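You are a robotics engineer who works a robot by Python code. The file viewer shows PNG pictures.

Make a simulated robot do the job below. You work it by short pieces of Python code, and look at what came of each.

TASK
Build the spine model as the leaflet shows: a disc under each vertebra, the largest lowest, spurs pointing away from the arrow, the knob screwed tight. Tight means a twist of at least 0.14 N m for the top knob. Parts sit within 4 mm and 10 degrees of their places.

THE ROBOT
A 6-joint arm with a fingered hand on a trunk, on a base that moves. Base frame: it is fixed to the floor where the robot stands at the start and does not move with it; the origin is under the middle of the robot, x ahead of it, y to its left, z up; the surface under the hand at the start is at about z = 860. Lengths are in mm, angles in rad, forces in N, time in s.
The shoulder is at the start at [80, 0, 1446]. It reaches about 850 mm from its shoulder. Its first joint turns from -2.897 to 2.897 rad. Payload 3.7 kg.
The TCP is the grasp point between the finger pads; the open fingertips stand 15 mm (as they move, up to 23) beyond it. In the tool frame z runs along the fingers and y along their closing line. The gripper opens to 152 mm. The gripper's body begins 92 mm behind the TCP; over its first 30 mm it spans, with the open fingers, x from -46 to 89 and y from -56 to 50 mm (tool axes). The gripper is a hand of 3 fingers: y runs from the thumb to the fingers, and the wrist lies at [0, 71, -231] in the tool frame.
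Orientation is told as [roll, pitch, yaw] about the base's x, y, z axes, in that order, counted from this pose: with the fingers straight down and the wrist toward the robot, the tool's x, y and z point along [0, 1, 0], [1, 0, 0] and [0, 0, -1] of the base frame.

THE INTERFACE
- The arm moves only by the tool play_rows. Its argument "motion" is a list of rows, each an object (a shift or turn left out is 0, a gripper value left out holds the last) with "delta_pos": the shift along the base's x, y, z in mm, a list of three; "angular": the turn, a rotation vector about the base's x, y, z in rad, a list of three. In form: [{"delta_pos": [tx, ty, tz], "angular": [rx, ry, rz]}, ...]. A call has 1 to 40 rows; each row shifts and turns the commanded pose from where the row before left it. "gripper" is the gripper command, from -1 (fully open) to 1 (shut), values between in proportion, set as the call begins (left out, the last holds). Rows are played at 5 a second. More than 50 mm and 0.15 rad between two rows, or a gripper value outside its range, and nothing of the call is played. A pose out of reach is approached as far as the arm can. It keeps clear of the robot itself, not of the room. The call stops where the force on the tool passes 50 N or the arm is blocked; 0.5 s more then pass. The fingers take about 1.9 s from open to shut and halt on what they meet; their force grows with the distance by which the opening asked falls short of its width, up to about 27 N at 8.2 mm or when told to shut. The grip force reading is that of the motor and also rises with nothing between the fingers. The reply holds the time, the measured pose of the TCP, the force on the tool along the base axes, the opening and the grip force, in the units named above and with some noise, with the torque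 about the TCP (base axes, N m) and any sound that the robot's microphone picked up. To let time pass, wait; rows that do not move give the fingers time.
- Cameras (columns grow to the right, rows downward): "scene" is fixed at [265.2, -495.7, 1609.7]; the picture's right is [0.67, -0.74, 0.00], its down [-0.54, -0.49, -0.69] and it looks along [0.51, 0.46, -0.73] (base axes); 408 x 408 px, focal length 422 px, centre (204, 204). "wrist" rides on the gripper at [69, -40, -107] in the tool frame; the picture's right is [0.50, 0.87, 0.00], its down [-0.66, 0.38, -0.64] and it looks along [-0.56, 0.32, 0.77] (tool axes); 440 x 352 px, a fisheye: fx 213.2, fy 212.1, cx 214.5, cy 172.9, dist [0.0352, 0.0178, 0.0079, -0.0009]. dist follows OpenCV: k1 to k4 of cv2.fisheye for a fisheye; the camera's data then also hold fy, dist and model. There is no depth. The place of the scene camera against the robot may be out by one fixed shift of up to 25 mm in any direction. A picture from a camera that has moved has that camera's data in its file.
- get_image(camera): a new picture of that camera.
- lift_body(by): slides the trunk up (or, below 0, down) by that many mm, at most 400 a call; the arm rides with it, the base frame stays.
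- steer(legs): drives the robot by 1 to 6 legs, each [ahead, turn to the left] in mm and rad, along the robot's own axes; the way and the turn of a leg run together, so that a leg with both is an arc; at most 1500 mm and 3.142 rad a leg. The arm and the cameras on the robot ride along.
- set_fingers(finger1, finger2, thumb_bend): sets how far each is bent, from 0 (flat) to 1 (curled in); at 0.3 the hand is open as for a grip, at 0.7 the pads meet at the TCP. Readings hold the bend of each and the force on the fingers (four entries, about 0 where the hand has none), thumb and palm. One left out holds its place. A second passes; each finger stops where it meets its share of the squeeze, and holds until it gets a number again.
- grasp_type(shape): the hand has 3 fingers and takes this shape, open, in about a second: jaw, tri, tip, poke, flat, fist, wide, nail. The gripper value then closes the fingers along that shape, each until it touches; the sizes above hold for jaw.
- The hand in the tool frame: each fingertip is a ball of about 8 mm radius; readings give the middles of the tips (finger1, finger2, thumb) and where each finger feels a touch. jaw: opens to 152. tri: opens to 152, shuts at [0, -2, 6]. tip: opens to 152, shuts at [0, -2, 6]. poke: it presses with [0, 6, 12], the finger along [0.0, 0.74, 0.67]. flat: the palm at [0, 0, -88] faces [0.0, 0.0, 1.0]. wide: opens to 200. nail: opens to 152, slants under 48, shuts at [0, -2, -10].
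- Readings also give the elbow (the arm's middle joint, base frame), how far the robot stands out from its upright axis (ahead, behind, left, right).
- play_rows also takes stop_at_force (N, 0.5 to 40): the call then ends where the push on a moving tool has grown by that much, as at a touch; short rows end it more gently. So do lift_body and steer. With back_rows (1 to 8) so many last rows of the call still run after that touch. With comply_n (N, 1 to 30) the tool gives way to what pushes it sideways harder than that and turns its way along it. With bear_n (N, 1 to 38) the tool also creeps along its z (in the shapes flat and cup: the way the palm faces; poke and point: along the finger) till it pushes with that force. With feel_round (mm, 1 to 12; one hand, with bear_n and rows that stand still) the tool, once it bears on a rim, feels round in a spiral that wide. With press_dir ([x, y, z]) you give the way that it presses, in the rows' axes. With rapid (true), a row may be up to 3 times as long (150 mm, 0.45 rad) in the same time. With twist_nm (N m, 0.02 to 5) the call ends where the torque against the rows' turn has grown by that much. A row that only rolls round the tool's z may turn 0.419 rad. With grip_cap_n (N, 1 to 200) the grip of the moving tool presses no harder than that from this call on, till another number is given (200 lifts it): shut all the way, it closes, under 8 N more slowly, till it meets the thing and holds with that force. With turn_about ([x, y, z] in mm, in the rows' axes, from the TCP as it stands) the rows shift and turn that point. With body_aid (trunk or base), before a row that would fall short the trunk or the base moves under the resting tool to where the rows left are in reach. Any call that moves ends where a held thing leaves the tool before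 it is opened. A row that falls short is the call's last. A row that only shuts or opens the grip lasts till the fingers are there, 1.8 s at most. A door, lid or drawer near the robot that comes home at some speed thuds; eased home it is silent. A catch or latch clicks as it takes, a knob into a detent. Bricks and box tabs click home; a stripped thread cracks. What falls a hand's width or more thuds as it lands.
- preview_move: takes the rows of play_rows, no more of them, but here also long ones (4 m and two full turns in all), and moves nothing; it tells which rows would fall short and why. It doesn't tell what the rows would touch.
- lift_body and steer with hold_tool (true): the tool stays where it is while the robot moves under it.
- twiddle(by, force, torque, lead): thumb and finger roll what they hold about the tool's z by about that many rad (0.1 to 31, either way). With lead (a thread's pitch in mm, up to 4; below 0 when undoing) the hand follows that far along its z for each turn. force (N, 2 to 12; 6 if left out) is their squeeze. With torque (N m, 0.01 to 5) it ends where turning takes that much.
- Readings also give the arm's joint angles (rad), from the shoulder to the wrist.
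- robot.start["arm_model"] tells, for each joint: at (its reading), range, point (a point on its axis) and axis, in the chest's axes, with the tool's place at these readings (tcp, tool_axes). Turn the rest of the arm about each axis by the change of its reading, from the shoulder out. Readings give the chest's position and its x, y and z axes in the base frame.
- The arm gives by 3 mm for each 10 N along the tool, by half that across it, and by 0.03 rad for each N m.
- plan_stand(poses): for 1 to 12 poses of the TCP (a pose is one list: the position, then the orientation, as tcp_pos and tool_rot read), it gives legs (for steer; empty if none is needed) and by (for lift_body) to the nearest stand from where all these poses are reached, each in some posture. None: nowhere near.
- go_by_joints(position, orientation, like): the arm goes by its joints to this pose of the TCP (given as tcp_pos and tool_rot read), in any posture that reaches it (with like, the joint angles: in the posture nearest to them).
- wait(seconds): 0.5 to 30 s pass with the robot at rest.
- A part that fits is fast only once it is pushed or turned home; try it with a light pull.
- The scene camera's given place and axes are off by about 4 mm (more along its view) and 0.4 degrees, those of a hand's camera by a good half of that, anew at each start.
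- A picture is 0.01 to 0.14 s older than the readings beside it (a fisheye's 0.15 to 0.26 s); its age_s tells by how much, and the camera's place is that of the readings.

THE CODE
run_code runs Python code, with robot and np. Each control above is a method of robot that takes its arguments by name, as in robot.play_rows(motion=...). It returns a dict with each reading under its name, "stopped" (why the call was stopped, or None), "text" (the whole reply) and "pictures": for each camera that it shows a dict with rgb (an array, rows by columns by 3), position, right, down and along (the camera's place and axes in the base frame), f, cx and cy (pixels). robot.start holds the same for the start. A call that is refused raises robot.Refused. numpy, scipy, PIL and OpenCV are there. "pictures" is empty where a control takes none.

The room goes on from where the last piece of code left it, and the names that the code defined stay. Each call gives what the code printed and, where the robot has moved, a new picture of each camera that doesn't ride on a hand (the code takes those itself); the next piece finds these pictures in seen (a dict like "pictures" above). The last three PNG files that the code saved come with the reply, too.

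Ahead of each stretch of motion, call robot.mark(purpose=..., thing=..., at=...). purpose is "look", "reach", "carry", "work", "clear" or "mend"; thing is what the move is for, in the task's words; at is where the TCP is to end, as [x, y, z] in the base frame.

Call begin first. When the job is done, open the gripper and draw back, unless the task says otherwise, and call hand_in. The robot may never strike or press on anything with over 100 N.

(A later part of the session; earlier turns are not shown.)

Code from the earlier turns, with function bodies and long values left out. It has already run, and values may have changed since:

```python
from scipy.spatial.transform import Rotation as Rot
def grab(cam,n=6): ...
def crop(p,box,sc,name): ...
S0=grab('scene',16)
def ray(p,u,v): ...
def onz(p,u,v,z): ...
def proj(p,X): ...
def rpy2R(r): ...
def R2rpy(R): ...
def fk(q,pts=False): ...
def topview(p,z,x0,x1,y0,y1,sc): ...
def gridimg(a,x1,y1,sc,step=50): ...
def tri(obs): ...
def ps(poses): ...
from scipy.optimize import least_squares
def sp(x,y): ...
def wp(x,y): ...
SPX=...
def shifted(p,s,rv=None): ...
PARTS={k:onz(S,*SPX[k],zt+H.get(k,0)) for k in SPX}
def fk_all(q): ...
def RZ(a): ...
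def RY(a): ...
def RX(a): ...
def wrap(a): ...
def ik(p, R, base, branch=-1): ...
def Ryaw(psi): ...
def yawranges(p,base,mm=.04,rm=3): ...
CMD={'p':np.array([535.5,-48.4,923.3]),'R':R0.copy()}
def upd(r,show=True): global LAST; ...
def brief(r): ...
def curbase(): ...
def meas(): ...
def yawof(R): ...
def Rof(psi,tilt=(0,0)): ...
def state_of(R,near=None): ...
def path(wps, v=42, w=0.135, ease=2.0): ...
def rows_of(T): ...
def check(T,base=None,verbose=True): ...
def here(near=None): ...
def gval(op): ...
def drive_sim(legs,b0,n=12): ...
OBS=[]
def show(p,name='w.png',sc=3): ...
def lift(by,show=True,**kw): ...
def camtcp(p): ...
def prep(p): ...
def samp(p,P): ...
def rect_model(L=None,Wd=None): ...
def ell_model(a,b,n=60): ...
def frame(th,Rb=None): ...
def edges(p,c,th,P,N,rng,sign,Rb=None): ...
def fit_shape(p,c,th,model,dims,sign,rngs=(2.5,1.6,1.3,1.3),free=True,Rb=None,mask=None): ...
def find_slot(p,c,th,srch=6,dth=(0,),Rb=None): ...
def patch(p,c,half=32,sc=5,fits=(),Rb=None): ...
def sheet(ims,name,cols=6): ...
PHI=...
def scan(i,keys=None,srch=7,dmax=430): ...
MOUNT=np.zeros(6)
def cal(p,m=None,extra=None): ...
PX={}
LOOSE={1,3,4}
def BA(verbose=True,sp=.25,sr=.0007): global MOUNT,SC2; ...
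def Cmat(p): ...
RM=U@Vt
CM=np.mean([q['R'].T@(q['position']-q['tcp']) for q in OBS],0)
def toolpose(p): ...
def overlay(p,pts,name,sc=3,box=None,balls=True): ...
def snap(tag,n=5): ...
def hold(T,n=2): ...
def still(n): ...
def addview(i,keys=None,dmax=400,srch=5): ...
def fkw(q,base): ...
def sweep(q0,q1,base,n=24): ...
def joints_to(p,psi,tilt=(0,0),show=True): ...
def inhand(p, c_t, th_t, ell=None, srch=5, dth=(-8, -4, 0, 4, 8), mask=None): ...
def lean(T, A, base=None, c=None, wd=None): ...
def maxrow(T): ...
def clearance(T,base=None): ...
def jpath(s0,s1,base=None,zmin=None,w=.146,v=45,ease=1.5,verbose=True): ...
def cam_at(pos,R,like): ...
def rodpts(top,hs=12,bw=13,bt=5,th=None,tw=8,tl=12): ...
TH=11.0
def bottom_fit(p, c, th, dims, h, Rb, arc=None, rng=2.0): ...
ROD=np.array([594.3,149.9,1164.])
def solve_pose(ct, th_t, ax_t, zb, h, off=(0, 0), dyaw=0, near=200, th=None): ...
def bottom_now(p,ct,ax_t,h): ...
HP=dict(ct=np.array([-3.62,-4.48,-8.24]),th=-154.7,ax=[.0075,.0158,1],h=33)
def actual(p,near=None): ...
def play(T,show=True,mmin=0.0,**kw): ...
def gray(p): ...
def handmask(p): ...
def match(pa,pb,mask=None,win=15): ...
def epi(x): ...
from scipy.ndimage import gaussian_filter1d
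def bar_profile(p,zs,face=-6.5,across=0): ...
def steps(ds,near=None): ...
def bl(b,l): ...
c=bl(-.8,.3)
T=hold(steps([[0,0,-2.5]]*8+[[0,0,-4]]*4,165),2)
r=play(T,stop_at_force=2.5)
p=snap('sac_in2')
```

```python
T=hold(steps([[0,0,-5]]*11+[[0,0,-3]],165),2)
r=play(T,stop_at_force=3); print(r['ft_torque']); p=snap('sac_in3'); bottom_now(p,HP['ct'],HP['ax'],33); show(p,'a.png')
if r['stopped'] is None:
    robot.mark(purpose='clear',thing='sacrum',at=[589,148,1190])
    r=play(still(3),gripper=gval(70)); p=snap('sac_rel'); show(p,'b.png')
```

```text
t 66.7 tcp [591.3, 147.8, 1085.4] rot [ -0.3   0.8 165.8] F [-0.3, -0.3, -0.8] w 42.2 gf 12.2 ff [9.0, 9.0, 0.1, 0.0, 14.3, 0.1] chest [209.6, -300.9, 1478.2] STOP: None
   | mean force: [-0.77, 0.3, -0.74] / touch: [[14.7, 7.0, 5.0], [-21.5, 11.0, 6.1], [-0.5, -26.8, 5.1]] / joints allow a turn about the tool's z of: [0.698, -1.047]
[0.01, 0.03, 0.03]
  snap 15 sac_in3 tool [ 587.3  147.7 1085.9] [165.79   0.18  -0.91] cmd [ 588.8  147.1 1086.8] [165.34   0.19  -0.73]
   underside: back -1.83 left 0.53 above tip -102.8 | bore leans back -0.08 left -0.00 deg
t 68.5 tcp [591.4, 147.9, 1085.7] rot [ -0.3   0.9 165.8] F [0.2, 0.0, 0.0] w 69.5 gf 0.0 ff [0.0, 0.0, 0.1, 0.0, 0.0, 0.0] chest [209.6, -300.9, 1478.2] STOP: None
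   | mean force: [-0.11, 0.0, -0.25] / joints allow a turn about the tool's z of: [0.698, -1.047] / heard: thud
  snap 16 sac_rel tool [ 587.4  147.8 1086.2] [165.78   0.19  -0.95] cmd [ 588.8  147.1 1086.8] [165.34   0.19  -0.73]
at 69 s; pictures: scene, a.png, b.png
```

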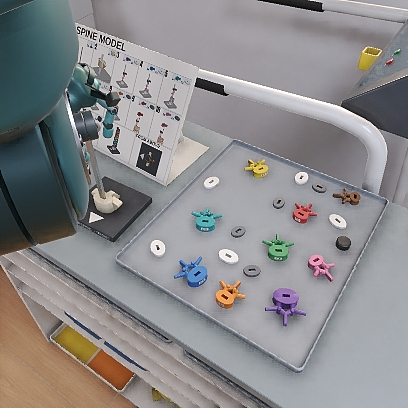

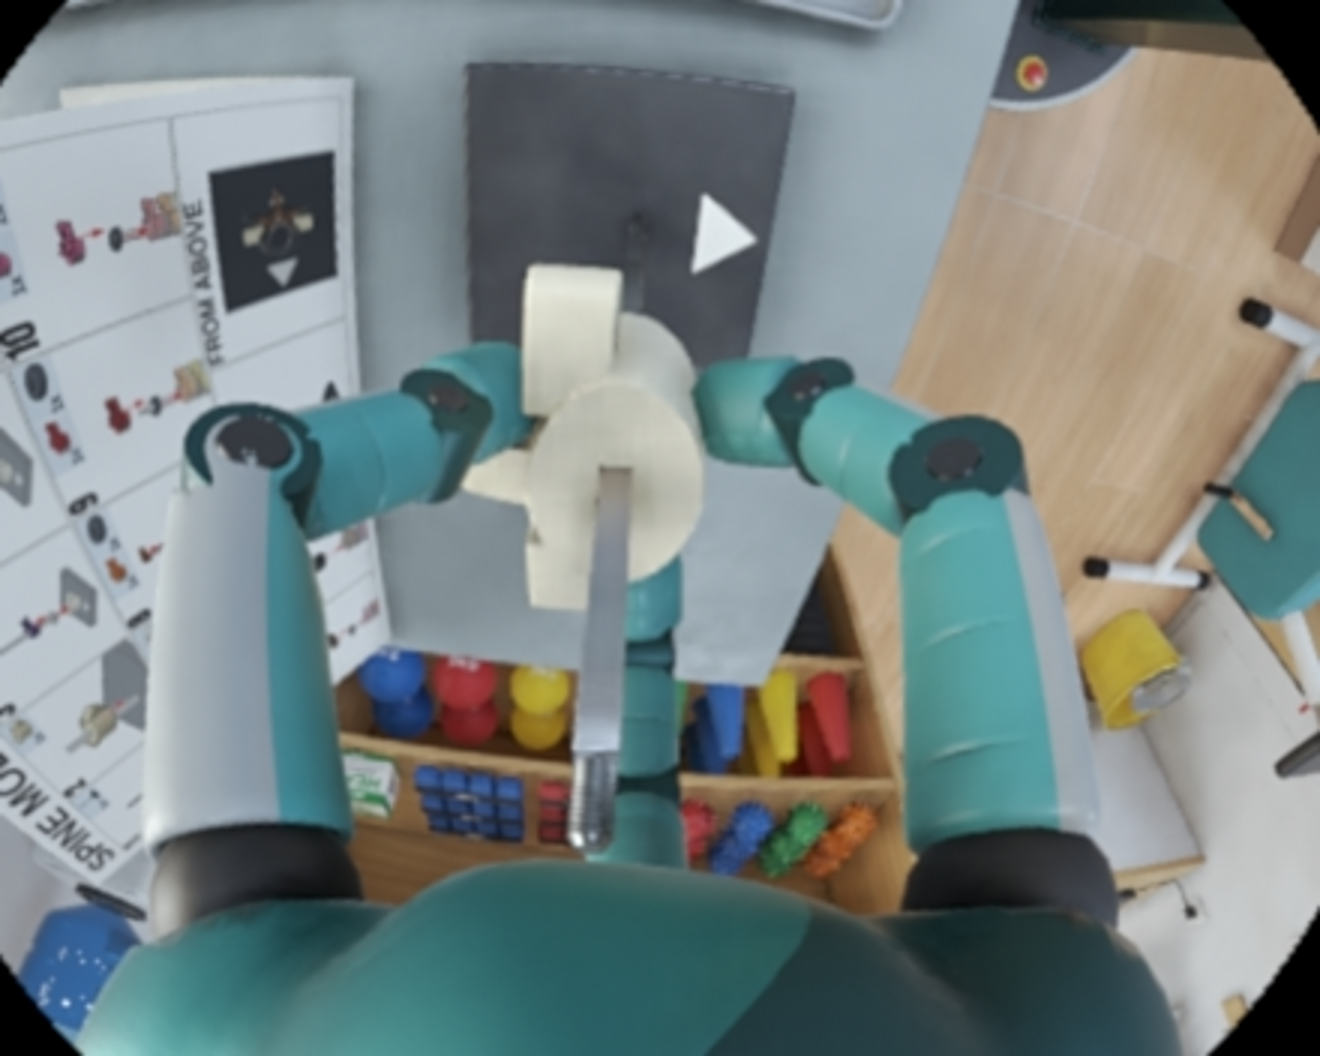

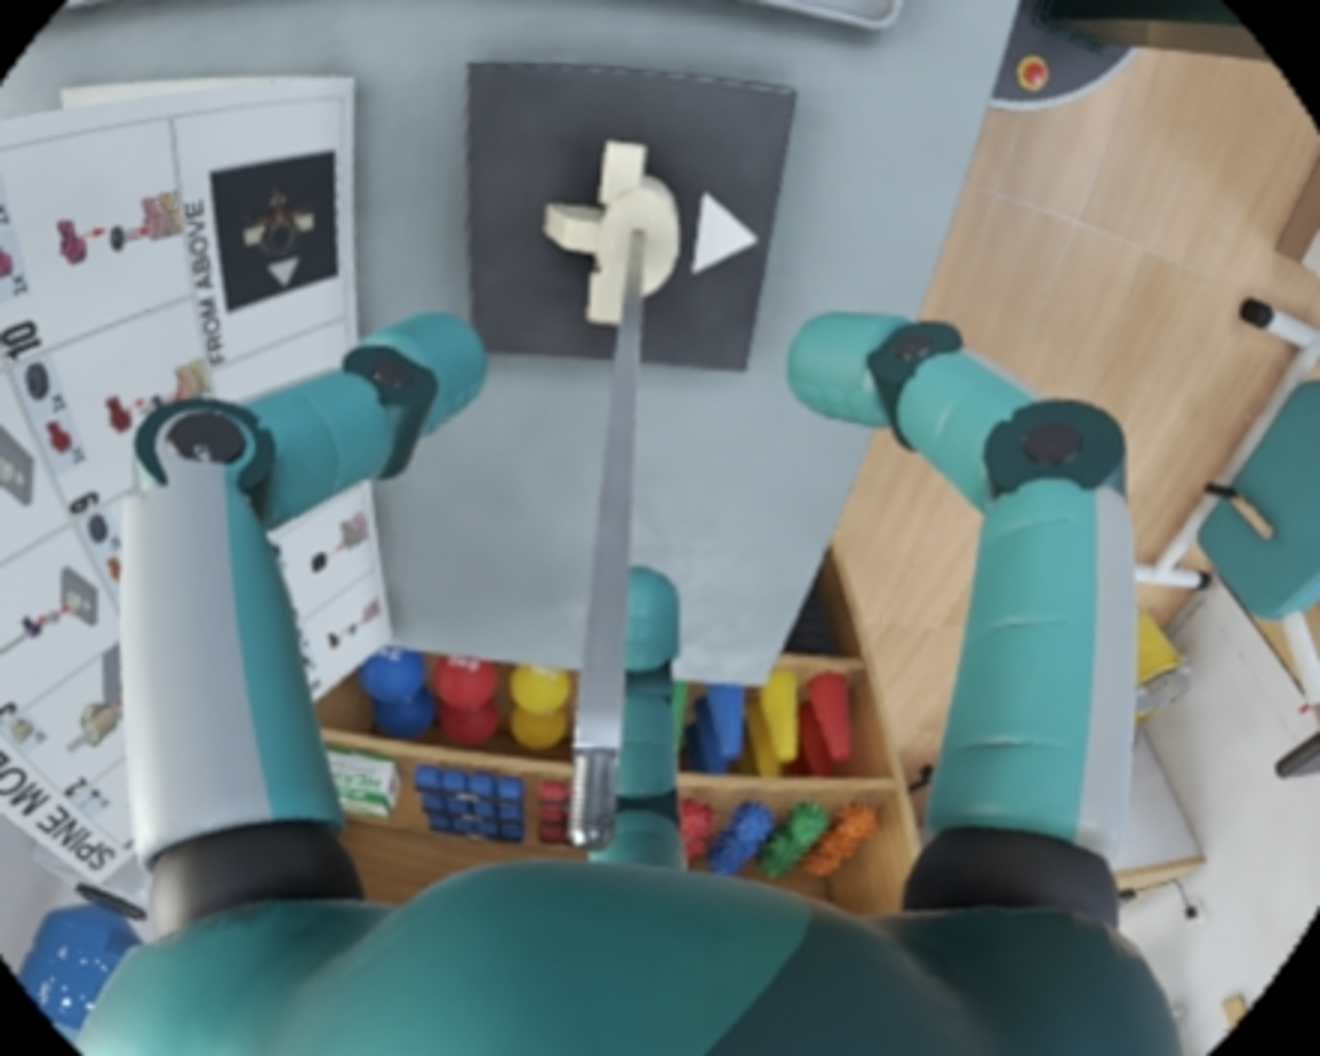

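```python
def jfk(rd):
    pp,RR=fk(np.array(rd['joint angles'])); Ax=np.array(rd['chest axes']).T
    return np.array(rd['chest position'])+Ax@pp,Ax@RR
def rv(Ra,Rb): return np.degrees(Rot.from_matrix(Ra@Rb.T).as_rotvec())
for i,q in enumerate(OBS):
    if 'rd' not in q: continue
    cp,cR=q['cmd']; t,R=toolpose(q); jp,jR=jfk(q['rd'])
    print(i,q['tag'].ljust(8),'cam',(t-cp).round(1),'tcp',(q['tcp']-cp).round(1),'jfk',(jp-cp).round(1),'| rot cam',rv(R,cR).round(2),'tcp',rv(q['R'],cR).round(2),'j',rv(jR,cR).round(2))
crop(p,(170,225,230,295),16,'a.png')
```

```text
1 turn1    cam [-0.  -1.4  0.5] tcp [ 0.2 -2.1  0.6] jfk [ 1.1 -1.4  0.2] | rot cam [-0.    0.2  -0.21] tcp [-0.05  0.17 -0.25] j [-0.03  0.21 -0.25]
2 drive    cam [ 0.5 -0.2 -0.3] tcp [ 0.2 -0.1 -0.5] jfk [ 0.1 -0.3 -0.7] | rot cam [0.12 0.03 0.24] tcp [0.17 0.05 0.33] j [ 0.06 -0.06  0.26]
3 sac_hi   cam [ 0.9 -0.3 -0.6] tcp [ 2.3 -0.4 -0.9] jfk [ 0.8  0.  -1.6] | rot cam [0.17 0.1  0.28] tcp [0.18 0.17 0.27] j [0.08 0.08 0.24]
4 sac_lo   cam [0.7 0.2 0.9] tcp [ 1.7 -0.4  1.3] jfk [ 0.7 -0.4  0.4] | rot cam [0.18 0.09 0.28] tcp [0.17 0.05 0.27] j [ 0.12 -0.06  0.18]
5 sac_lo2  cam [ 0.2 -0.3 -1.2] tcp [ 0.3  0.9 -0.5] jfk [-0.  -0.6 -1.4] | rot cam [0.2  0.05 0.33] tcp [0.17 0.05 0.27] j [0.06 0.09 0.27]
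6 sac_lo3  cam [ 0.2 -0.3 -1.4] tcp [ 0.2  0.8 -0.6] jfk [-0.  -0.6 -1.4] | rot cam [0.2  0.06 0.33] tcp [0.17 0.05 0.27] j [0.06 0.09 0.27]
7 sac_at   cam [0.3 0.5 0.8] tcp [ 0.5 -0.2 -1.2] jfk [ 0.6 -0.8 -1.1] | rot cam [ 0.45 -0.09  0.3 ] tcp [ 0.33 -0.1   0.41] j [ 0.3  -0.09  0.32]
8 sac_grip cam [0.3 0.5 0.5] tcp [ 0.5 -0.2 -1.4] jfk [ 0.8 -1.2 -1.2] | rot cam [ 0.43 -0.1   0.29] tcp [ 0.33 -0.1   0.41] j [ 0.19 -0.11  0.3 ]
9 sac_up   cam [-0.1 -0.4 -1.8] tcp [ 1.  -0.9 -1.9] jfk [ 1.3 -0.  -1.8] | rot cam [0.25 0.07 0.34] tcp [ 0.23 -0.05  0.41] j [ 0.24 -0.03  0.36]
10 sac_pre  cam [-1.   0.2 -0.6] tcp [ 1.8  0.9 -1.5] jfk [ 1.7  0.7 -0.6] | rot cam [ 0.01 -0.18  0.3 ] tcp [-0.01 -0.06  0.31] j [ 0.07 -0.2   0.25]
11 rod1     cam [-0.9  1.2 -0.4] tcp [ 1.   0.3 -1.2] jfk [ 0.5  0.7 -0.9] | rot cam [-0.   -0.25  0.36] tcp [-0.01 -0.06  0.31] j [-0.02 -0.14  0.18]
12 rod2     cam [ 0.4  2.  -0.8] tcp [ 1.7  1.7 -1.7] jfk [ 1.7  0.7 -0.7] | rot cam [ 0.03 -0.28  0.5 ] tcp [-0.12 -0.12  0.47] j [-0.14 -0.08  0.4 ]
13 sac_in1  cam [ 0.9  1.3 -0.3] tcp [ 1.6  0.6 -0.4] jfk [ 1.5  0.7 -0.8] | rot cam [-0.16 -0.34  0.56] tcp [-0.12 -0.12  0.47] j [-0.16 -0.11  0.38]
14 sac_in2  cam [ 1.   0.8 -0.2] tcp [ 0.4  0.6 -1.4] jfk [ 1.2  1.5 -0.3] | rot cam [-0.04 -0.14  0.38] tcp [-0.12 -0.12  0.47] j [-0.01 -0.12  0.41]
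15 sac_in3  cam [-1.4  0.6 -0.9] tcp [ 2.5  0.7 -1.4] jfk [ 1.5  0.9 -0.7] | rot cam [-0.02 -0.17  0.44] tcp [-0.12 -0.12  0.47] j [-0.06 -0.13  0.49]
16 sac_rel  cam [-1.4  0.8 -0.6] tcp [ 2.6  0.8 -1.1] jfk [ 1.9  0.7 -0.5] | rot cam [-0.01 -0.22  0.43] tcp [-0.15 -0.23  0.47] j [-0.1  -0.22  0.44]
at 69 s; pictures: a.png
```

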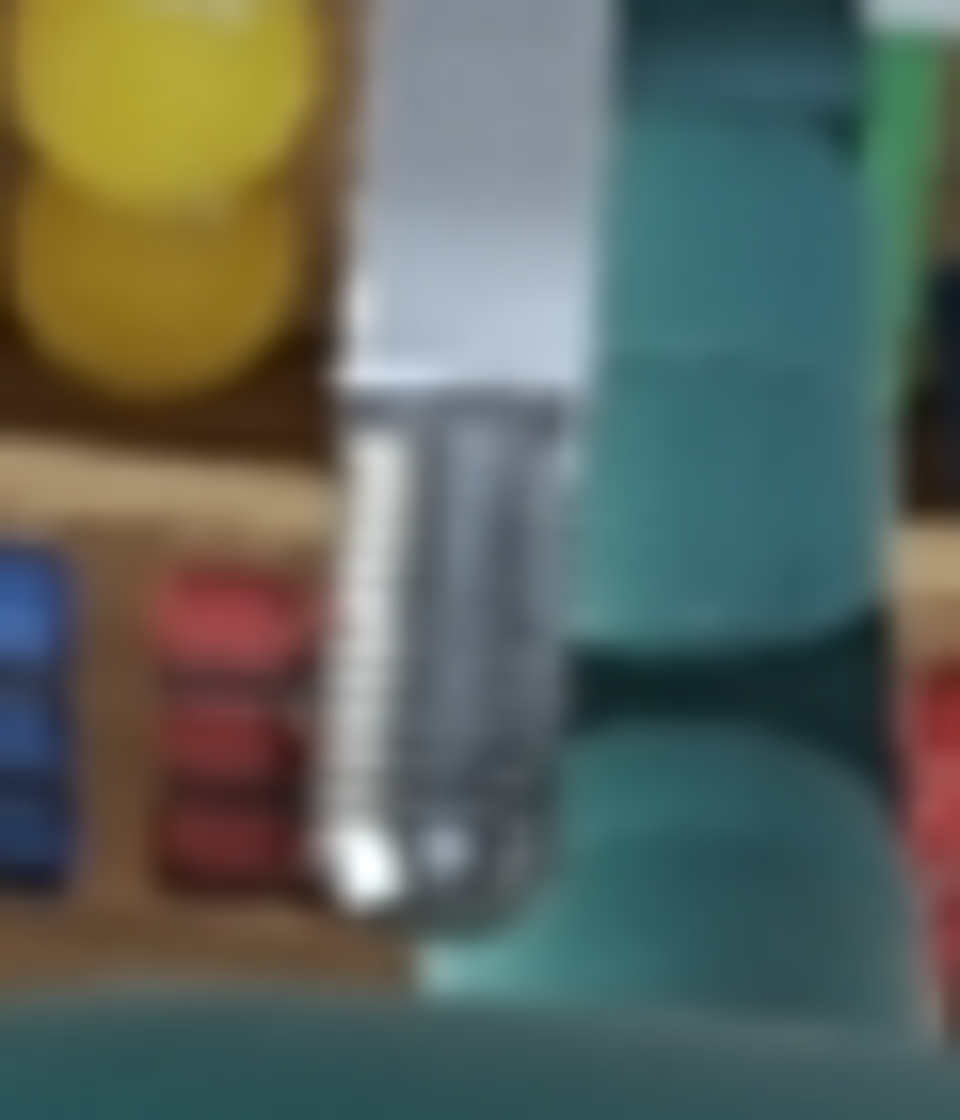

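```python
OBS[0]['rd']={k:v for k,v in robot.start.items() if k not in('pictures','arm_model')}
def fused(p):
    if 'fp' not in p:
        raw=p.get('raw') or p; C=Cmat(raw); U,_,Vt=np.linalg.svd(C); Rc=U@Vt@RM.T; tc=raw['position']-Rc@CM
        jp,jR=jfk(p['rd']); U,_,Vt=np.linalg.svd(Rc+p['R']+jR)
        p['fp']=(.6*jp+.25*p['tcp']+.15*tc,U@Vt)
    return p['fp']
def toolpose(p): return p['tp'] if 'tp' in p else fused(p)
def cal(p,m=None,extra=None):
    m=MOUNT if m is None else m; t,R=fused(p); prep(p)
    if extra is not None: t=t+extra[:3]; R=Rot.from_rotvec(extra[3:]).as_matrix()@R
    q=dict(p); C=R@RM; pos=t+R@CM+C@m[:3]; C=C@Rot.from_rotvec(m[3:6]).as_matrix()
    q.update(position=pos,right=C[:,0],down=C[:,1],along=C[:,2],tp=(t,R)); return q
def cam_at(pos,R,like):
    q=dict(like); q['fp']=(np.array(pos,float),R); return cal(q)
def arrow_px(p,guess):
    g=np.arange(-26,26,.4); P=np.array(guess)+np.stack([*np.meshgrid(g,g),np.zeros((len(g),)*2)],-1)
    d=(P-guess)@frame(TH); I=samp(p,P).mean(-1)
    m=(d[...,0]<15)&(d[...,0]>-23)&(np.abs(d[...,1])<25)
    lo,hi=np.percentile(I[m],[30,93]); w=np.clip((I-lo)/(hi-lo)*2-.5,0,1)*m
    c=(P*w[...,None]).sum((0,1))/w.sum(); return proj(p,c),c,w.sum()*.16
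PARTS['arrow']=np.array([555.5,143.5,875.]); PARTS['tip']=ROD.copy()
for i in range(11,17):
    q=cal(OBS[i]); uv,c,a=arrow_px(q,PARTS['arrow']); PX[(i,'arrow')]=uv; print(i,c.round(1),round(a))
PX[(11,'tip')]=np.array([205+512/14-.5,60+550/14-.5]); PX[(16,'tip')]=np.array([170+440/16-.5,225+905/16-.5]); PX[(14,'tip')]=np.array([160+397/9-.5,80+878/9-.5])
q=cal(OBS[10]); 
for k in ('w1','w3'):
    f=find_slot(q,PARTS[k],PHI[k],6); print(k,f); PX[(10,k)]=proj(q,f['c'])
def bar_px(p,zs):
    out=[]
    for z,a,b,c,w,ga,gb in bar_profile(p,zs):
        if 5.3<w<7 and min(ga,gb)>14: out.append(proj(p,np.array([ROD[0],ROD[1],z])+frame(TH)@[c,-6.5]))
    return out
BARS={i:bar_px(cal(OBS[i]),zs) for i,zs in {11:range(1070,1135,20),12:range(1040,1085,20),13:range(1030,1065,15),14:range(1000,1035,15),16:range(920,1140,30)}.items()}
print({i:len(v) for i,v in BARS.items()})
```

```text
11 [556.8 142.2 875. ] 662
12 [556.8 143.7 875. ] 662
13 [556.9 143.  875. ] 667
14 [556.1 144.2 875. ] 666
15 [556.1 144.3 875. ] 668
16 [556.2 144.  875. ] 660
w1 {'c': array([600.59776939, -24.66967566, 875.67936602]), 'th': np.float64(-29.05977509288588), 'dims': array([13.82831774,  4.75695826]), 'rms': 0.164404841450511, 'q': 0.7690404685737391, 'g': 65.44265873892698, 'score': np.float32(8.777912)}
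w3 {'c': array([835.19019407,  26.22329681, 875.68567016]), 'th': np.float64(88.84823945624109), 'dims': array([12.63499099,  4.71368072]), 'rms': 0.15708998425471382, 'q': 0.7848111955707306, 'g': 72.60728752551708, 'score': np.float32(9.009095)}
{11: 4, 12: 3, 13: 2, 14: 2, 16: 4}
at 69 s; pictures: none, as the robot has not moved
```

```python
BAR2={}
def BA(verbose=True,sp=.35,sr=.0009,parts=True):
    global MOUNT,SC2
    keys=sorted({k for _,k in PX}|set(SPX)); views=sorted({i for i,_ in PX}|set(BARS)); nk=len(keys); ki={k:j for j,k in enumerate(keys)}
    def un(x): return x[:6],x[6:12],x[12:12+3*nk].reshape(-1,3),x[12+3*nk:-2].reshape(-1,6),x[-2:]
    lite={i:{k:OBS[i][k] for k in ('f','fy','cx','cy','dist','model')} for i in views}
    def camq(i,m,e):
        t,R=fused(OBS[i]); t=t+e[:3]; R=Rot.from_rotvec(e[3:]).as_matrix()@R; C=R@RM; pos=t+R@CM+C@m[:3]; C=C@Rot.from_rotvec(m[3:6]).as_matrix()
        q=lite[i]; q.update(position=pos,right=C[:,0],down=C[:,1],along=C[:,2]); return q
    byv={i:([ki[k] for (j,k) in PX if j==i],np.array([PX[(j,k)] for (j,k) in PX if j==i]).reshape(-1,2),np.array([.5 if k=='tip' else .22 for (j,k) in PX if j==i])) for i in views}
    I0=dict(lite[views[0]]); I0.update(position=np.zeros(3),right=np.eye(3)[0],down=np.eye(3)[1],along=np.eye(3)[2])
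    brays={i:np.array([ray(I0,*uv) for uv in BARS[i]]) for i in BARS if len(BARS[i])}
    sk=[ki[k] for k in SPX]; suv=np.array(list(SPX.values()))
    def f(x):
        m,s,X,E,zz=un(x); res=[]; tip=X[ki['tip']]
        for j,i in enumerate(views):
            q=camq(i,m,E[j]); idx,uv,sg=byv[i]
            if len(idx): res.append(((proj(q,X[idx])-uv)/sg[:,None]).ravel())
            if i in brays:
                d=brays[i]@Cmat(q).T; P0=np.array([tip[0],tip[1],0])+frame(TH)@BAR2.get(i,[0,-6.5]); n=np.cross(P0-q['position'],[0,0,1.]); n/=np.linalg.norm(n); res.append(d@n*213/.3)
            res.append(np.r_[E[j,:3]/(3 if i in LOOSE else sp),E[j,3:]/(.01 if i in LOOSE else .003 if i==10 else sr)])
        res.append(((proj(shifted(S0,s[:3],s[3:]),X[sk])-suv)/.35).ravel())
        res.append(np.array([(X[j,2]-zz[0])/.1 if k[0]=='w' and len(k)==2 else (X[j,2]-zz[1])/.1 if k[0]=='g' and len(k)==2 else (X[j,2]-PARTS[k][2])/8 for j,k in enumerate(keys)]))
        d=frame(TH).T@(X[ki['arrow']]-tip); res.append([d[1]/.4])
        return np.concatenate(res+[m[:3]/2,m[3:]/.004,s[:3]/25,s[3:]/.007])
    x0=np.r_[MOUNT,SC2,np.array([PARTS[k] for k in keys]).ravel(),np.zeros(6*len(views)),875,875]
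    r=least_squares(f,x0,loss='soft_l1',f_scale=1.5,x_scale='jac',max_nfev=30); m,s,X,E,zz=un(r.x)
    cov=np.linalg.inv(r.jac.T@r.jac); sd=np.sqrt(np.diag(cov))
    print('cost',round(r.cost,1),len(r.fun)-len(x0),'mount',m[:3].round(2),m[3:].round(4),'sd',sd[:3].round(2),sd[3:6].round(4),'tool frame',(CM+RM@m[:3]).round(2),zz.round(2))
    if verbose:
        for j,i in enumerate(views): print(i,E[j,:3].round(2),E[j,3:].round(4))
    for j,k in enumerate(keys):
        if parts or k in('tip','arrow'): print(k,X[j].round(1),sd[12+3*j:15+3*j].round(1))
    MOUNT=m.copy(); SC2=s.copy()
    return dict(zip(keys,X)),dict(zip(views,E))
XB,EB=BA(); PARTS.update(XB); ROD=XB['tip'].copy()
```

```text
cost 52.2 154 mount [2.17 2.09 1.83] [-0.0029  0.0035 -0.0023] sd [0.5  1.18 1.38] [0.0012 0.0014 0.0013] tool frame [  67.61  -38.06 -107.04] [874.9  874.94]
0 [ 0.01 -0.08 -0.63] [-0.      0.0006  0.0006]
1 [-1.88  1.75 -1.64] [0.001  0.0008 0.0191]
2 [ 0.08  0.23 -0.18] [ 0.0001  0.0001 -0.0003]
3 [-2.62 -0.7   0.17] [-0.0011  0.0056  0.0002]
4 [-0.5  -0.04 -2.  ] [-0.001   0.0013 -0.0002]
5 [ 0.2  -0.25  0.51] [-0.0004 -0.0003 -0.0002]
7 [-0.15  0.07  0.17] [-0.0001  0.0002  0.0001]
10 [-0.07  0.02  0.1 ] [-0.      0.0019 -0.0002]
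11 [-0.09  0.21  0.05] [ 0.0002  0.0002 -0.0001]
12 [ 0.   -0.08 -0.01] [-0.0002  0.      0.    ]
13 [-0.09  0.14  0.03] [ 0.0003  0.0001 -0.    ]
14 [ 0.19 -0.24 -0.13] [-0.0002 -0.0002  0.    ]
15 [ 0.02 -0.09 -0.02] [-0.0001 -0.      0.    ]
16 [-0.03  0.06  0.07] [ 0.0001 -0.0001 -0.    ]
arrow [556.9 140.9 884.9] [0.6 0.7 3.5]
blue [ 599.3 -142.6  887.4] [0.4 0.3 1.8]
brown [1020.4 -275.2  881.6] [0.9 1.  2.1]
g1 [ 753.6 -127.1  874.9] [0.4 0.4 1.8]
g2 [ 688.8 -216.3  874.9] [0.4 0.3 1.8]
g3 [ 889.6 -143.4  874.9] [0.6 0.6 1.8]
g4 [ 999.6 -189.3  874.9] [0.7 0.7 1.8]
green [ 760.4 -232.3  886.1] [0.4 0.4 1.8]
knob [ 876.5 -322.6  885.3] [7.2 2.1 8. ]
orange [ 596.7 -218.6  884.3] [0.4 0.5 1.8]
pink [ 794.8 -305.   883. ] [0.6 0.7 1.8]
purple [ 677.7 -307.9  888.2] [0.5 0.8 1.9]
red [ 883.5 -208.3  883.9] [0.5 0.7 1.8]
sac [845.2 -90.1 899.2] [0.5 0.4 1.8]
teal [717.1 -59.1 886.6] [0.6 0.4 1.8]
tip [ 594.3  148.2 1164.2] [0.4 0.7 1.8]
w1 [597.9 -25.4 874.9] [0.4 0.4 1.8]
w2 [ 684.1 -155.2  874.9] [0.4 0.3 1.8]
w3 [833.5  25.  874.9] [0.5 0.5 1.8]
w4 [ 999.1 -136.8  874.9] [1.6 1.3 1.8]
w5 [ 930.4 -280.5  874.9] [0.6 0.7 1.8]
yellow [946.6 -45.3 883.7] [1.7 0.7 1.9]
at 69 s; pictures: none, as the robot has not moved
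```

```python
q=cal(OBS[16]); t,R=toolpose(q)
for nm,(u,v) in dict(knuckle=(205,440),distal=(390,375)).items():
    d=R.T@ray(q,*wp(u,v)); o=R.T@(q['position']-t); print(nm,(o+d*(10-o[0])/d[0]).round(0))
for i,k in ((5,'w3'),(2,'w1'),(2,'w2'),(0,'w1'),(5,'w5'),(2,'g2'),(7,'g1'),(5,'g4'),(5,'g1')):
    q=cal(OBS[i],extra=EB[i]); f=fit_shape(q,PARTS[k],PHI[k],ell_model,(22.5,16) if k[0]=='w' else (17.5,13),0,rngs=(2,1.5,1.2,1.2))
    print(i,k,(f['c']-PARTS[k]).round(1),round(f['th'],1),f['dims'].round(2),round(f['q'],2))
q=cal(OBS[7],extra=EB[7]); P,_=ell_model(17.3,13); M=frame(PHI['g3'])
overlay(q,list(PARTS['g3']+P@M.T)+list(PARTS['g3']+P@M.T-[0,0,6]),'a.png',14,(265,50,330,115),False)
q=cal(OBS[0],extra=EB[0]); P,_=ell_model(22.5,16); M=frame(PHI['w1'])
overlay(q,list(PARTS['w1']+P@M.T)+list(PARTS['w1']+P@M.T-[0,0,7]),'b.png',14,(252,100,325,165),False)
```

```text
knuckle [ 10. -66. -50.]
distal [ 10. -51. -20.]
5 w3 [ 1.1 -1.3  0. ] 84.7 [23.47 16.57] 0.88
2 w1 [ 0.8 -0.6  0. ] -24.3 [22.69 16.64] 0.88
2 w2 [-0. -0.  0.] 9.7 [22.21 15.84] 0.81
0 w1 [0.2 0.1 0. ] -25.4 [22.15 15.44] 0.86
5 w5 [0.1 0.1 0. ] -11.7 [22.18 15.27] 0.66
2 g2 [0.1 0.2 0. ] 43.7 [17.42 12.83] 0.76
7 g1 [ 0.3 -0.1  0. ] 80.1 [17.37 13.01] 0.75
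5 g4 [-0.2  0.1  0. ] 7.0 [17.2  13.17] 0.78
5 g1 [0.1 0.1 0. ] 79.7 [17.31 12.95] 0.7
at 69 s; pictures: a.png, b.png
```

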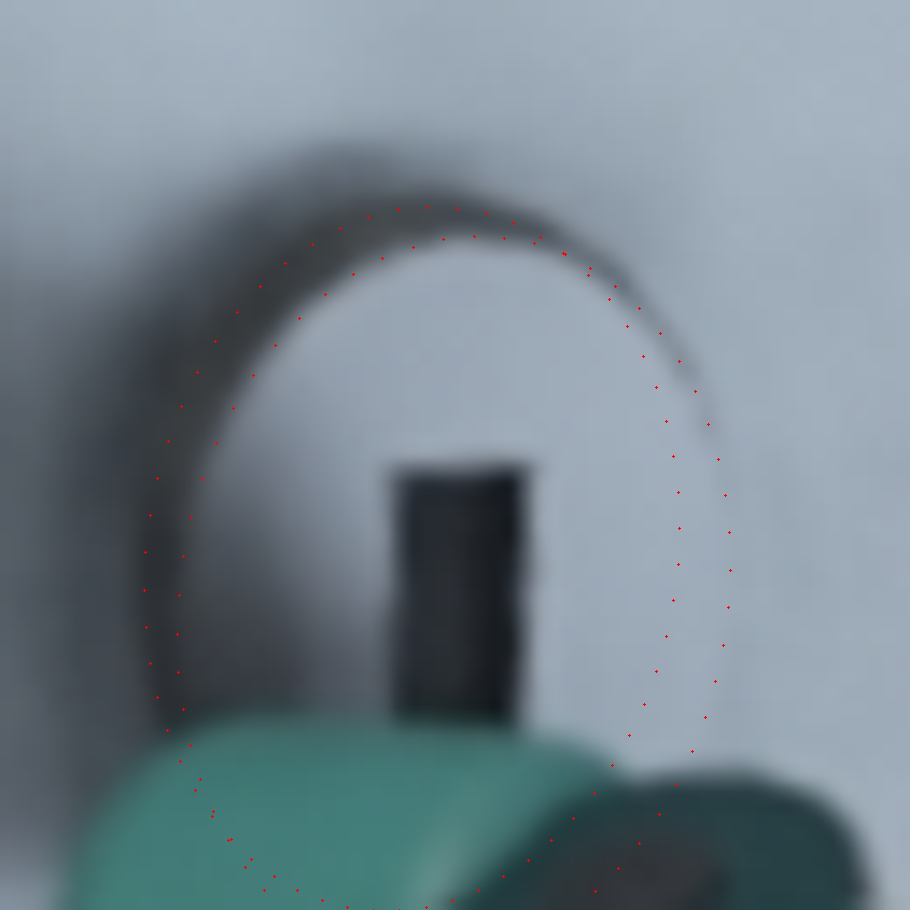

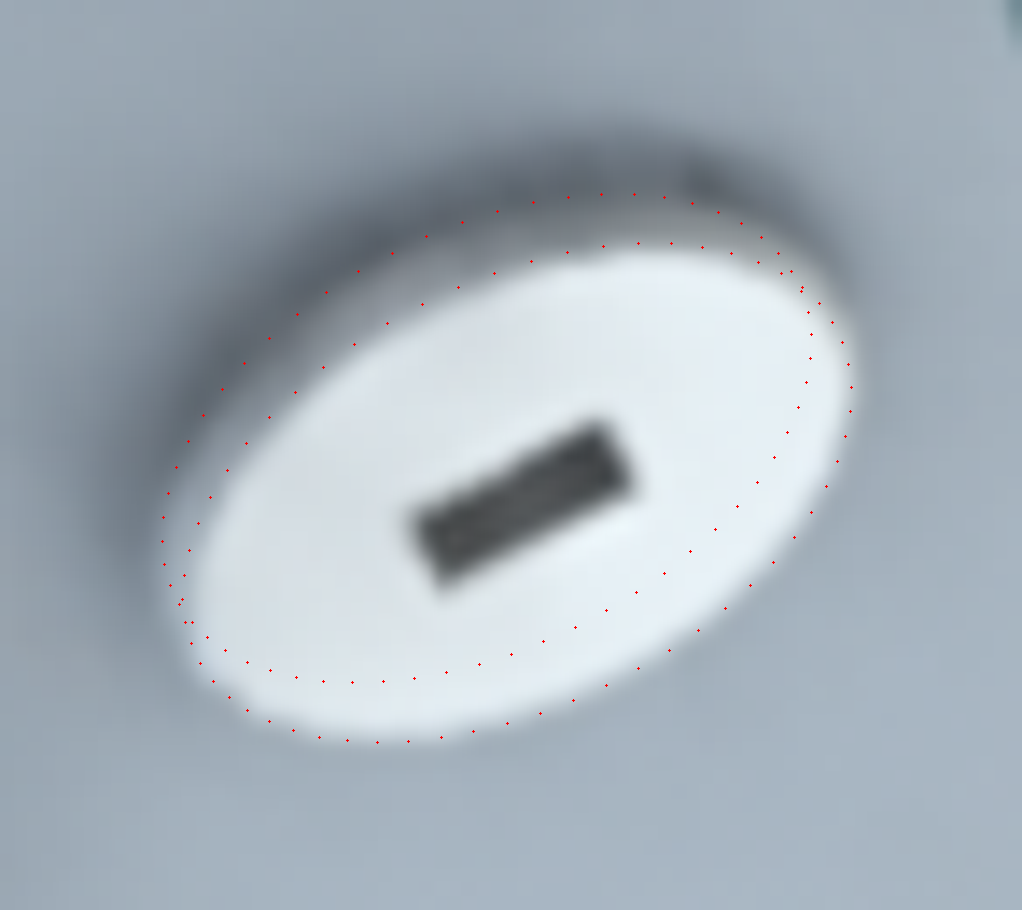

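```python
FDIR=np.array([[.866,.5],[-.866,.5],[0,-1.]])
def handcloud(op,held=None):
    r=op/2+8.4; P=[];Rd=[]
    poly=np.array([[r,6],[r+9,-20],[66+(r-43)*.35,-50],[42,-95]])
    for d in FDIR:
        for a,b in zip(poly[:-1],poly[1:]):
            for s in np.linspace(0,1,5): x=a+(b-a)*s; P.append([*(d*x[0]),x[1]]); Rd.append(9.5 if x[1]>-15 else 13)
    P+=[[0,0,-140],[70,-40,-112],[0,35,-185]]; Rd+=[52,24,45]
    if held:
        for a in np.linspace(0,6.28,12,endpoint=False): P.append([held[0]*np.cos(a),held[0]*np.sin(a),held[1]-3]); Rd.append(3)
        P.append([0,0,held[1]-3]); Rd.append(3)
    return np.array(P),np.array(Rd)
STACK=[908.,48.]
def gaps(T,op,held=None,verbose=True):
    P,Rd=handcloud(op,held); g=[];gl=[];gs=[]
    T=np.vstack([a+(b-a)*s for a,b in zip(T[:-1],T[1:]) for s in (0,.25,.5,.75)]+[T[-1]])
    A=np.array([755,112,861.]); Bc=np.array([902,128,1122.]); ey=np.array([-.106,.994,0]); eu=(Bc-A)/np.linalg.norm(Bc-A); en=np.cross(ey,eu)
    for t in T:
        H=t[:3]+P@Rof(t[3],t[4:6]).T; dxy=np.linalg.norm(H[:,:2]-ROD[:2],axis=1)
        g.append((np.hypot(np.clip(dxy-np.where(H[:,2]>ROD[2]-14,3,7),0,None),np.clip(H[:,2]-ROD[2],0,None))-Rd).min())
        gs.append((np.hypot(np.clip(dxy-STACK[1],0,None),np.clip(H[:,2]-STACK[0],0,None))-Rd).min())
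        D=H-A; gl.append((np.sqrt(np.clip(-D@ey,0,None)**2+np.clip(D@eu-300,0,None)**2+(D@en)**2)-Rd).min())
    if verbose: print('   gaps: rod %.0f stack %.0f leaflet %.0f'%(min(g),min(gs),min(gl)))
    return min(g),min(gs),min(gl)
def chuck(c,phi,psi,dims,rb=7.):
    # TCP place at which the three tips meet the ellipse together
    t=np.linspace(0,2*np.pi,1440); E=np.array(c[:2])+np.c_[dims[1]*np.cos(t),dims[0]*np.sin(t)]@RZ(np.radians(phi))[:2,:2].T
    U=np.array([[np.cos(a),np.sin(a)] for a in np.radians([psi+60,psi-60,psi+180])])
    x=least_squares(lambda x:[np.linalg.norm(E-(x[:2]+x[2]*u),axis=1).min()-rb for u in U],[c[0],c[1],np.mean(dims)+rb+1]).x
    return x[:2],x[2]
def away(s,goal,zc=1190):
    d=np.array(goal[:2])-s[:2]; d/=np.linalg.norm(d)
    return [s,[*(s[:2]+d*4),zc-28,*s[3:]],[*(s[:2]+d*30),zc,s[3],0,0],[*(s[:2]+d*75),zc-1,s[3]+np.clip((goal[3]-s[3])*.2,-12,12),0,0]]
WD=(22.1,15.6); GD=(17.3,13.0)
g,rr=chuck(PARTS['w3'],PHI['w3'],190,WD); print(g,rr)
goal=[*g,1125,190]
T=hold(path(away(here(165),goal)+[goal]),0); check(T); gaps(T,70)
b=curbase(); T2=path([[*g,925,190],[*g,878,190]]); check(T2,(*b[:3],b[3]-200)); gaps(path([goal,[*g,878,190]]),60)
robot.mark(purpose='reach',thing='white disc',at=[*g,882])
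r=play(T,gripper=gval(62)); r=lift(-205); r=upd(robot.wait(seconds=.5),False); p=snap('w3_hover'); show(p)
f=find_slot(p,PARTS['w3'],PHI['w3'],4); print(f); print(fit_shape(p,f['c'],f['th'],ell_model,WD,0,rngs=(1.2,1.2,1.2)))
```

```text
[836.94299517  26.36131161] 25.045812562238943
rows 11 joint margin 0.106 reach margin 27.2 max step 0.14 q end [-0.42  0.99  0.    0.84 -0.27 -1.19 -2.73] elbow end [ 546. -126. 1321.] min elbow z 1247
   gaps: rod 11 stack 163 leaflet 83
rows 4 joint margin 0.269 reach margin 15.4 max step 0.06 q end [-0.42  0.98  0.    0.69 -0.29 -1.03 -2.68] elbow end [ 545. -127. 1117.] min elbow z 1117
   gaps: rod 192 stack 154 leaflet 27
t 71.2 tcp [838.6, 26.5, 1124.3] rot [   0.     0.3 -169.6] F [0.1, -0.1, -0.6] w 61.5 gf 0.0 ff [0.1, 0.1, 0.0, 0.1, 0.0, 0.0] chest [209.5, -301.0, 1478.2] STOP: None
   | joints allow a turn about the tool's z of: [0.524, -0.175]
t 74.4 tcp [837.8, 26.6, 920.1] rot [   0.     0.4 -169.7] F [-0.8, -0.1, 0.2] w 61.5 gf 0.0 ff [0.0, 0.0, 0.1, 0.0, 0.0, 0.0] chest [209.5, -301.8, 1273.4] STOP: None
  snap 17 w3_hover tool [837.6  26.8 919.3] [190.28   0.04  -0.32] cmd [836.9  26.4 920. ] [190.   0.   0.]
{'c': array([833.95502271,  24.87058653, 874.91247707]), 'th': np.float64(88.9100959580467), 'dims': array([13.82243702,  6.01391769]), 'rms': 0.06857556692195364, 'q': 0.9503434122969031, 'g': 100.1648504562021, 'score': np.float32(10.573942)}
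{'c': array([833.87462807,  24.44071901, 874.91247707]), 'th': np.float64(91.44638229578985), 'dims': array([22.04673348, 15.96451621]), 'rms': 0.17650114294173863, 'q': 0.7428644559560362, 'g': 47.824729919433594}
at 75 s; pictures: scene, w.png
```

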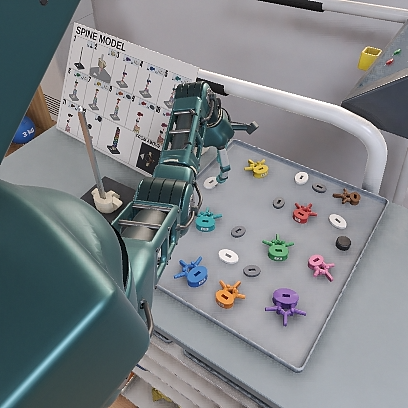

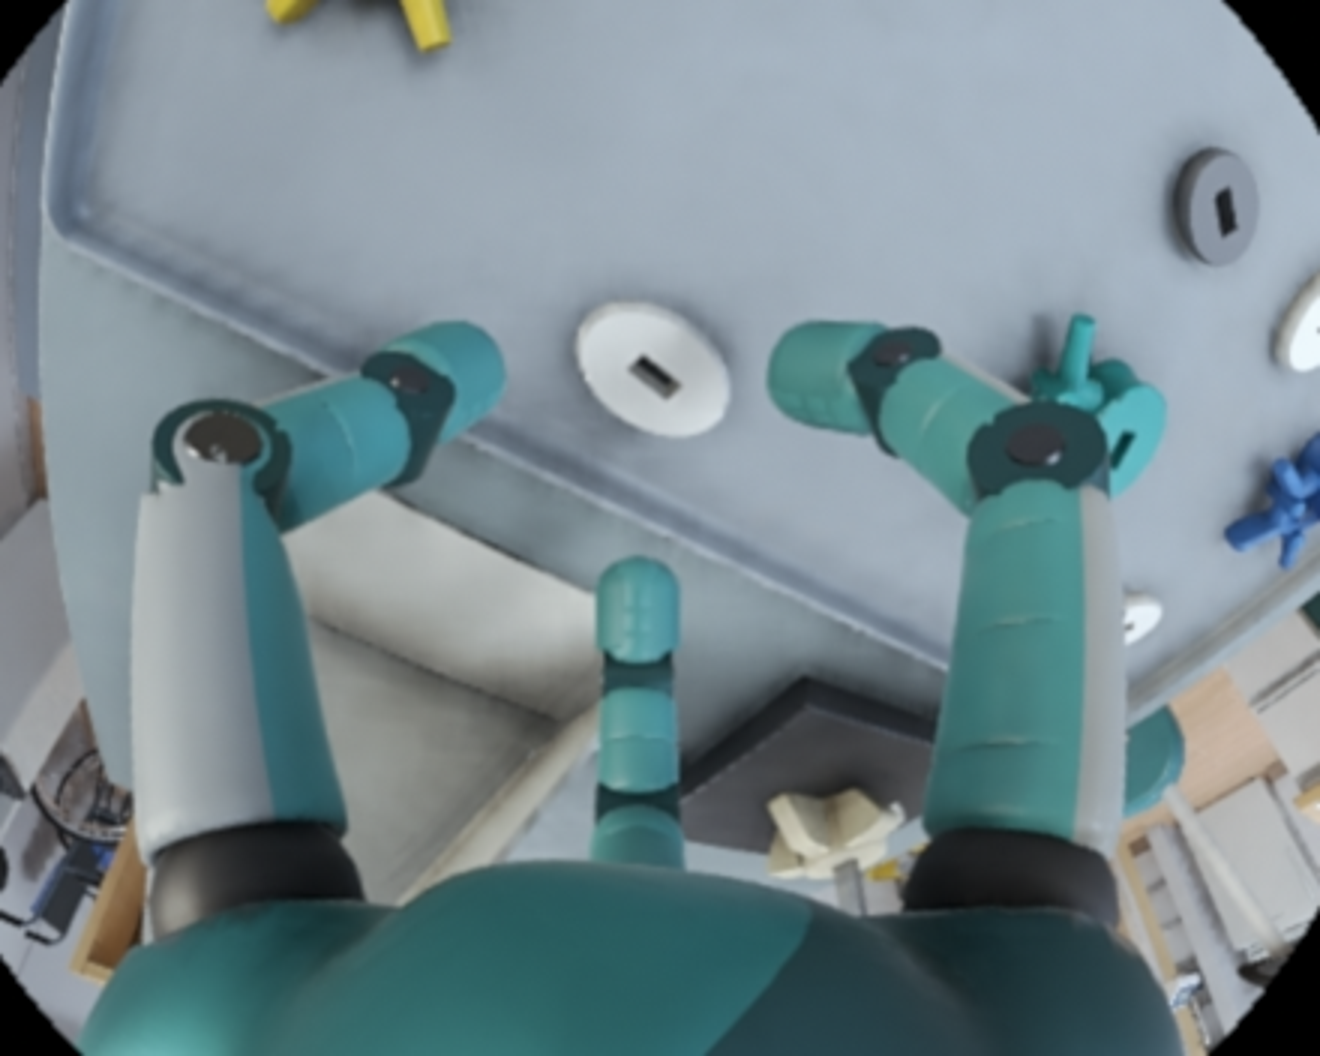

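```python
print([onz(p,*wp(u,v),868).round(0) for u,v in ((560,465),(660,520),(760,570))])
addview(17,keys=['w3','g1'])
g=np.array([836.6,25.9])
T=path([here(190),[*g,888,190]],v=14,ease=1.2); r=play(T,gripper=gval(48),stop_at_force=4)
T=steps([[0,0,-.8]]*16,190); r=play(T,stop_at_force=1.5); print(r['fingertips'])
r=upd(robot.wait(seconds=.5)); p=snap('w3_touch'); overlay(p,[],'a.png',4,(90,60,340,260))
```

```text
[array([834.,  69., 868.]), array([797.,  65., 868.]), array([755.,  60., 868.])]
    17 w3 [ 0.4 -0.2  0. ] 88.9 [13.8  6. ] 0.95 171
    17 g1 [ 0.4 -0.5  0. ] 78.2 [13.9  5.9] 0.94 222
t 76.6 tcp [837.6, 25.9, 887.5] rot [   0.     0.4 -169.7] F [-0.8, 0.3, -0.7] w 49.0 gf 0.1 ff [0.0, 0.0, 0.0, 0.0, 0.0, 0.0] chest [209.7, -301.6, 1273.4] STOP: None
   | joints allow a turn about the tool's z of: [0.349, -0.175]
t 79.1 tcp [838.3, 24.8, 881.7] rot [  -0.1    0.4 -169.7] F [1.2, -0.8, 0.4] w 47.6 gf 0.0 ff [0.0, 1.3, 0.1, 0.2, 0.0, 0.0] chest [209.5, -302.0, 1273.4] STOP: stopped in row 10: the force on the tool changed by as much as was asked; the commanded pose now lies on the row's line, as far along as the tool got
   | touch: [-, [-40.7, 20.1, 2.7], -] / joints allow a turn about the tool's z of: [0.349, -0.175] / stopped in row 10: the force on the tool changed by as much as was asked; the commanded pose now lies on the row's line, as far along as the tool got
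[[28.0, 15.6, 6.1], [-27.0, 15.4, 7.1], [0.2, -33.3, 6.2]]
t 79.6 tcp [837.8, 25.1, 881.8] rot [  -0.1    0.4 -169.7] F [0.7, -1.5, 0.7] w 48.8 gf 0.1 ff [0.1, 1.7, 0.0, 0.0, 0.0, 0.0] chest [209.6, -302.1, 1273.4] STOP: None
   | mean force: [0.27, -1.39, 0.72] / touch: [-, [-39.8, 19.2, 3.0], -]
  snap 18 w3_touch tool [837.3  24.9 881.3] [190.31   0.09  -0.35] cmd [838.3  24.8 881.7] [190.29   0.13  -0.38]
at 80 s; pictures: scene, a.png
```

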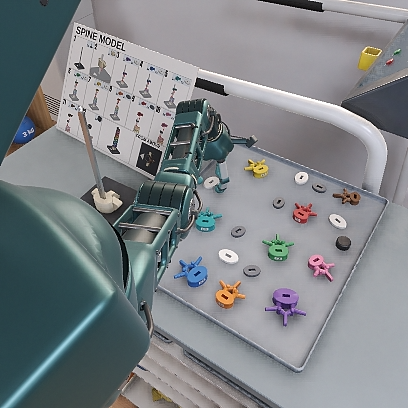

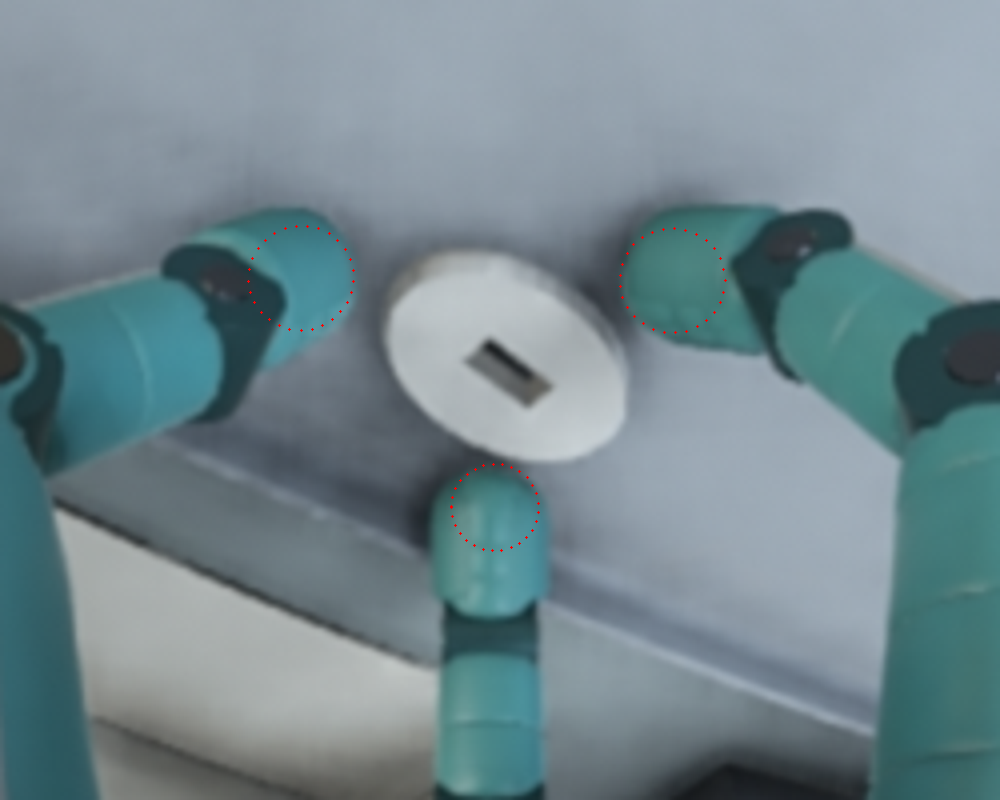

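```python
import re
def play(T,show=True,mmin=0.0,**kw):
    m,rm,j=check(T,verbose=False)
    assert m>mmin and rm>1.0 and j<.5,('path check',m,rm,j)
    rows=rows_of(T); r=robot.play_rows(motion=rows,**kw); upd(r,show)
    jp,_=jfk(r); pm=.7*jp+.3*np.array(r['tcp_pos'])
    if r['stopped'] is None:
        s=T[-1].copy()
        if 'bear_n' in kw: s[2]=pm[2]+.7
        if 'comply_n' in kw or 'feel_round' in kw: s[:3]=pm+[-.8,-.3,.7]
    else:
        k=re.search(r'row (\d+)',r['stopped']); k=min(int(k.group(1)),len(T)-1) if k else len(T)-1
        s=T[k].copy(); d=T[k,:3]-T[k-1,:3]
        if np.linalg.norm(d)>1e-6: d/=np.linalg.norm(d); s[:3]+=d*((pm+[-.8,-.3,.7]-s[:3])@d)
    CMD['p']=s[:3].copy(); CMD['R']=Rof(s[3],s[4:6]); return r
def brief(r):
    print('t',r['t'],'tcp',r['tcp_pos'],'F',r.get('mean force',r['wrist_force']),'w',r['grip_width'],'gf',r['gripper_force'],'ff',[r['finger forces'][i] for i in (0,1,4)],'chest z',r['chest position'][2],'STOP:',r['stopped'])
    known=('t:','tcp_pos','tool_rot','wrist_force','ft_torque','grip_width','gripper_force','shape','bend','finger forces','fingertips','joint angles','elbow','trunk travel','robot x','stands out','chest ','joints allow','stopped in','mean force')
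    ex=[l for l in r['text'].split('\n') if l.strip() and not l.startswith(known)]
    if ex: print('   |',' / '.join(ex))
CMD['p']=np.array([836.6,25.9,881.9]); CMD['R']=Rof(190)
T=steps([[0,0,0]]*2+[[0,0,-.6]]*10,190); r=play(T,gripper=gval(40),stop_at_force=1.5); print(r['fingertips'])
r=upd(robot.wait(seconds=.5)); p=snap('w3_touch2'); overlay(p,[],'a.png',4,(90,60,340,260))
```

```text
t 80.8 tcp [836.9, 26.7, 881.3] F [0.3, 0.3, -0.1] w 40.6 gf 0.1 ff [0.1, 1.0, 0.0] chest z 1273.4 STOP: stopped in row 1: the force on the tool changed by as much as was asked; the commanded pose now lies on the row's line, as far along as the tool got
   | touch: [-, [-23.0, 15.5, 17.7], -]
[[24.9, 14.5, 6.8], [-25.0, 13.9, 7.0], [-0.6, -30.7, 7.6]]
t 81.3 tcp [836.7, 26.5, 880.9] F [-0.24, 0.02, 0.62] w 40.9 gf 0.0 ff [0.0, 0.0, 0.0] chest z 1273.4 STOP: None
  snap 19 w3_touch2 tool [836.4  26.1 880.8] [190.31  -0.    -0.32] cmd [836.6  25.9 881.9] [190.   0.   0.]
at 81 s; pictures: scene, a.png
```

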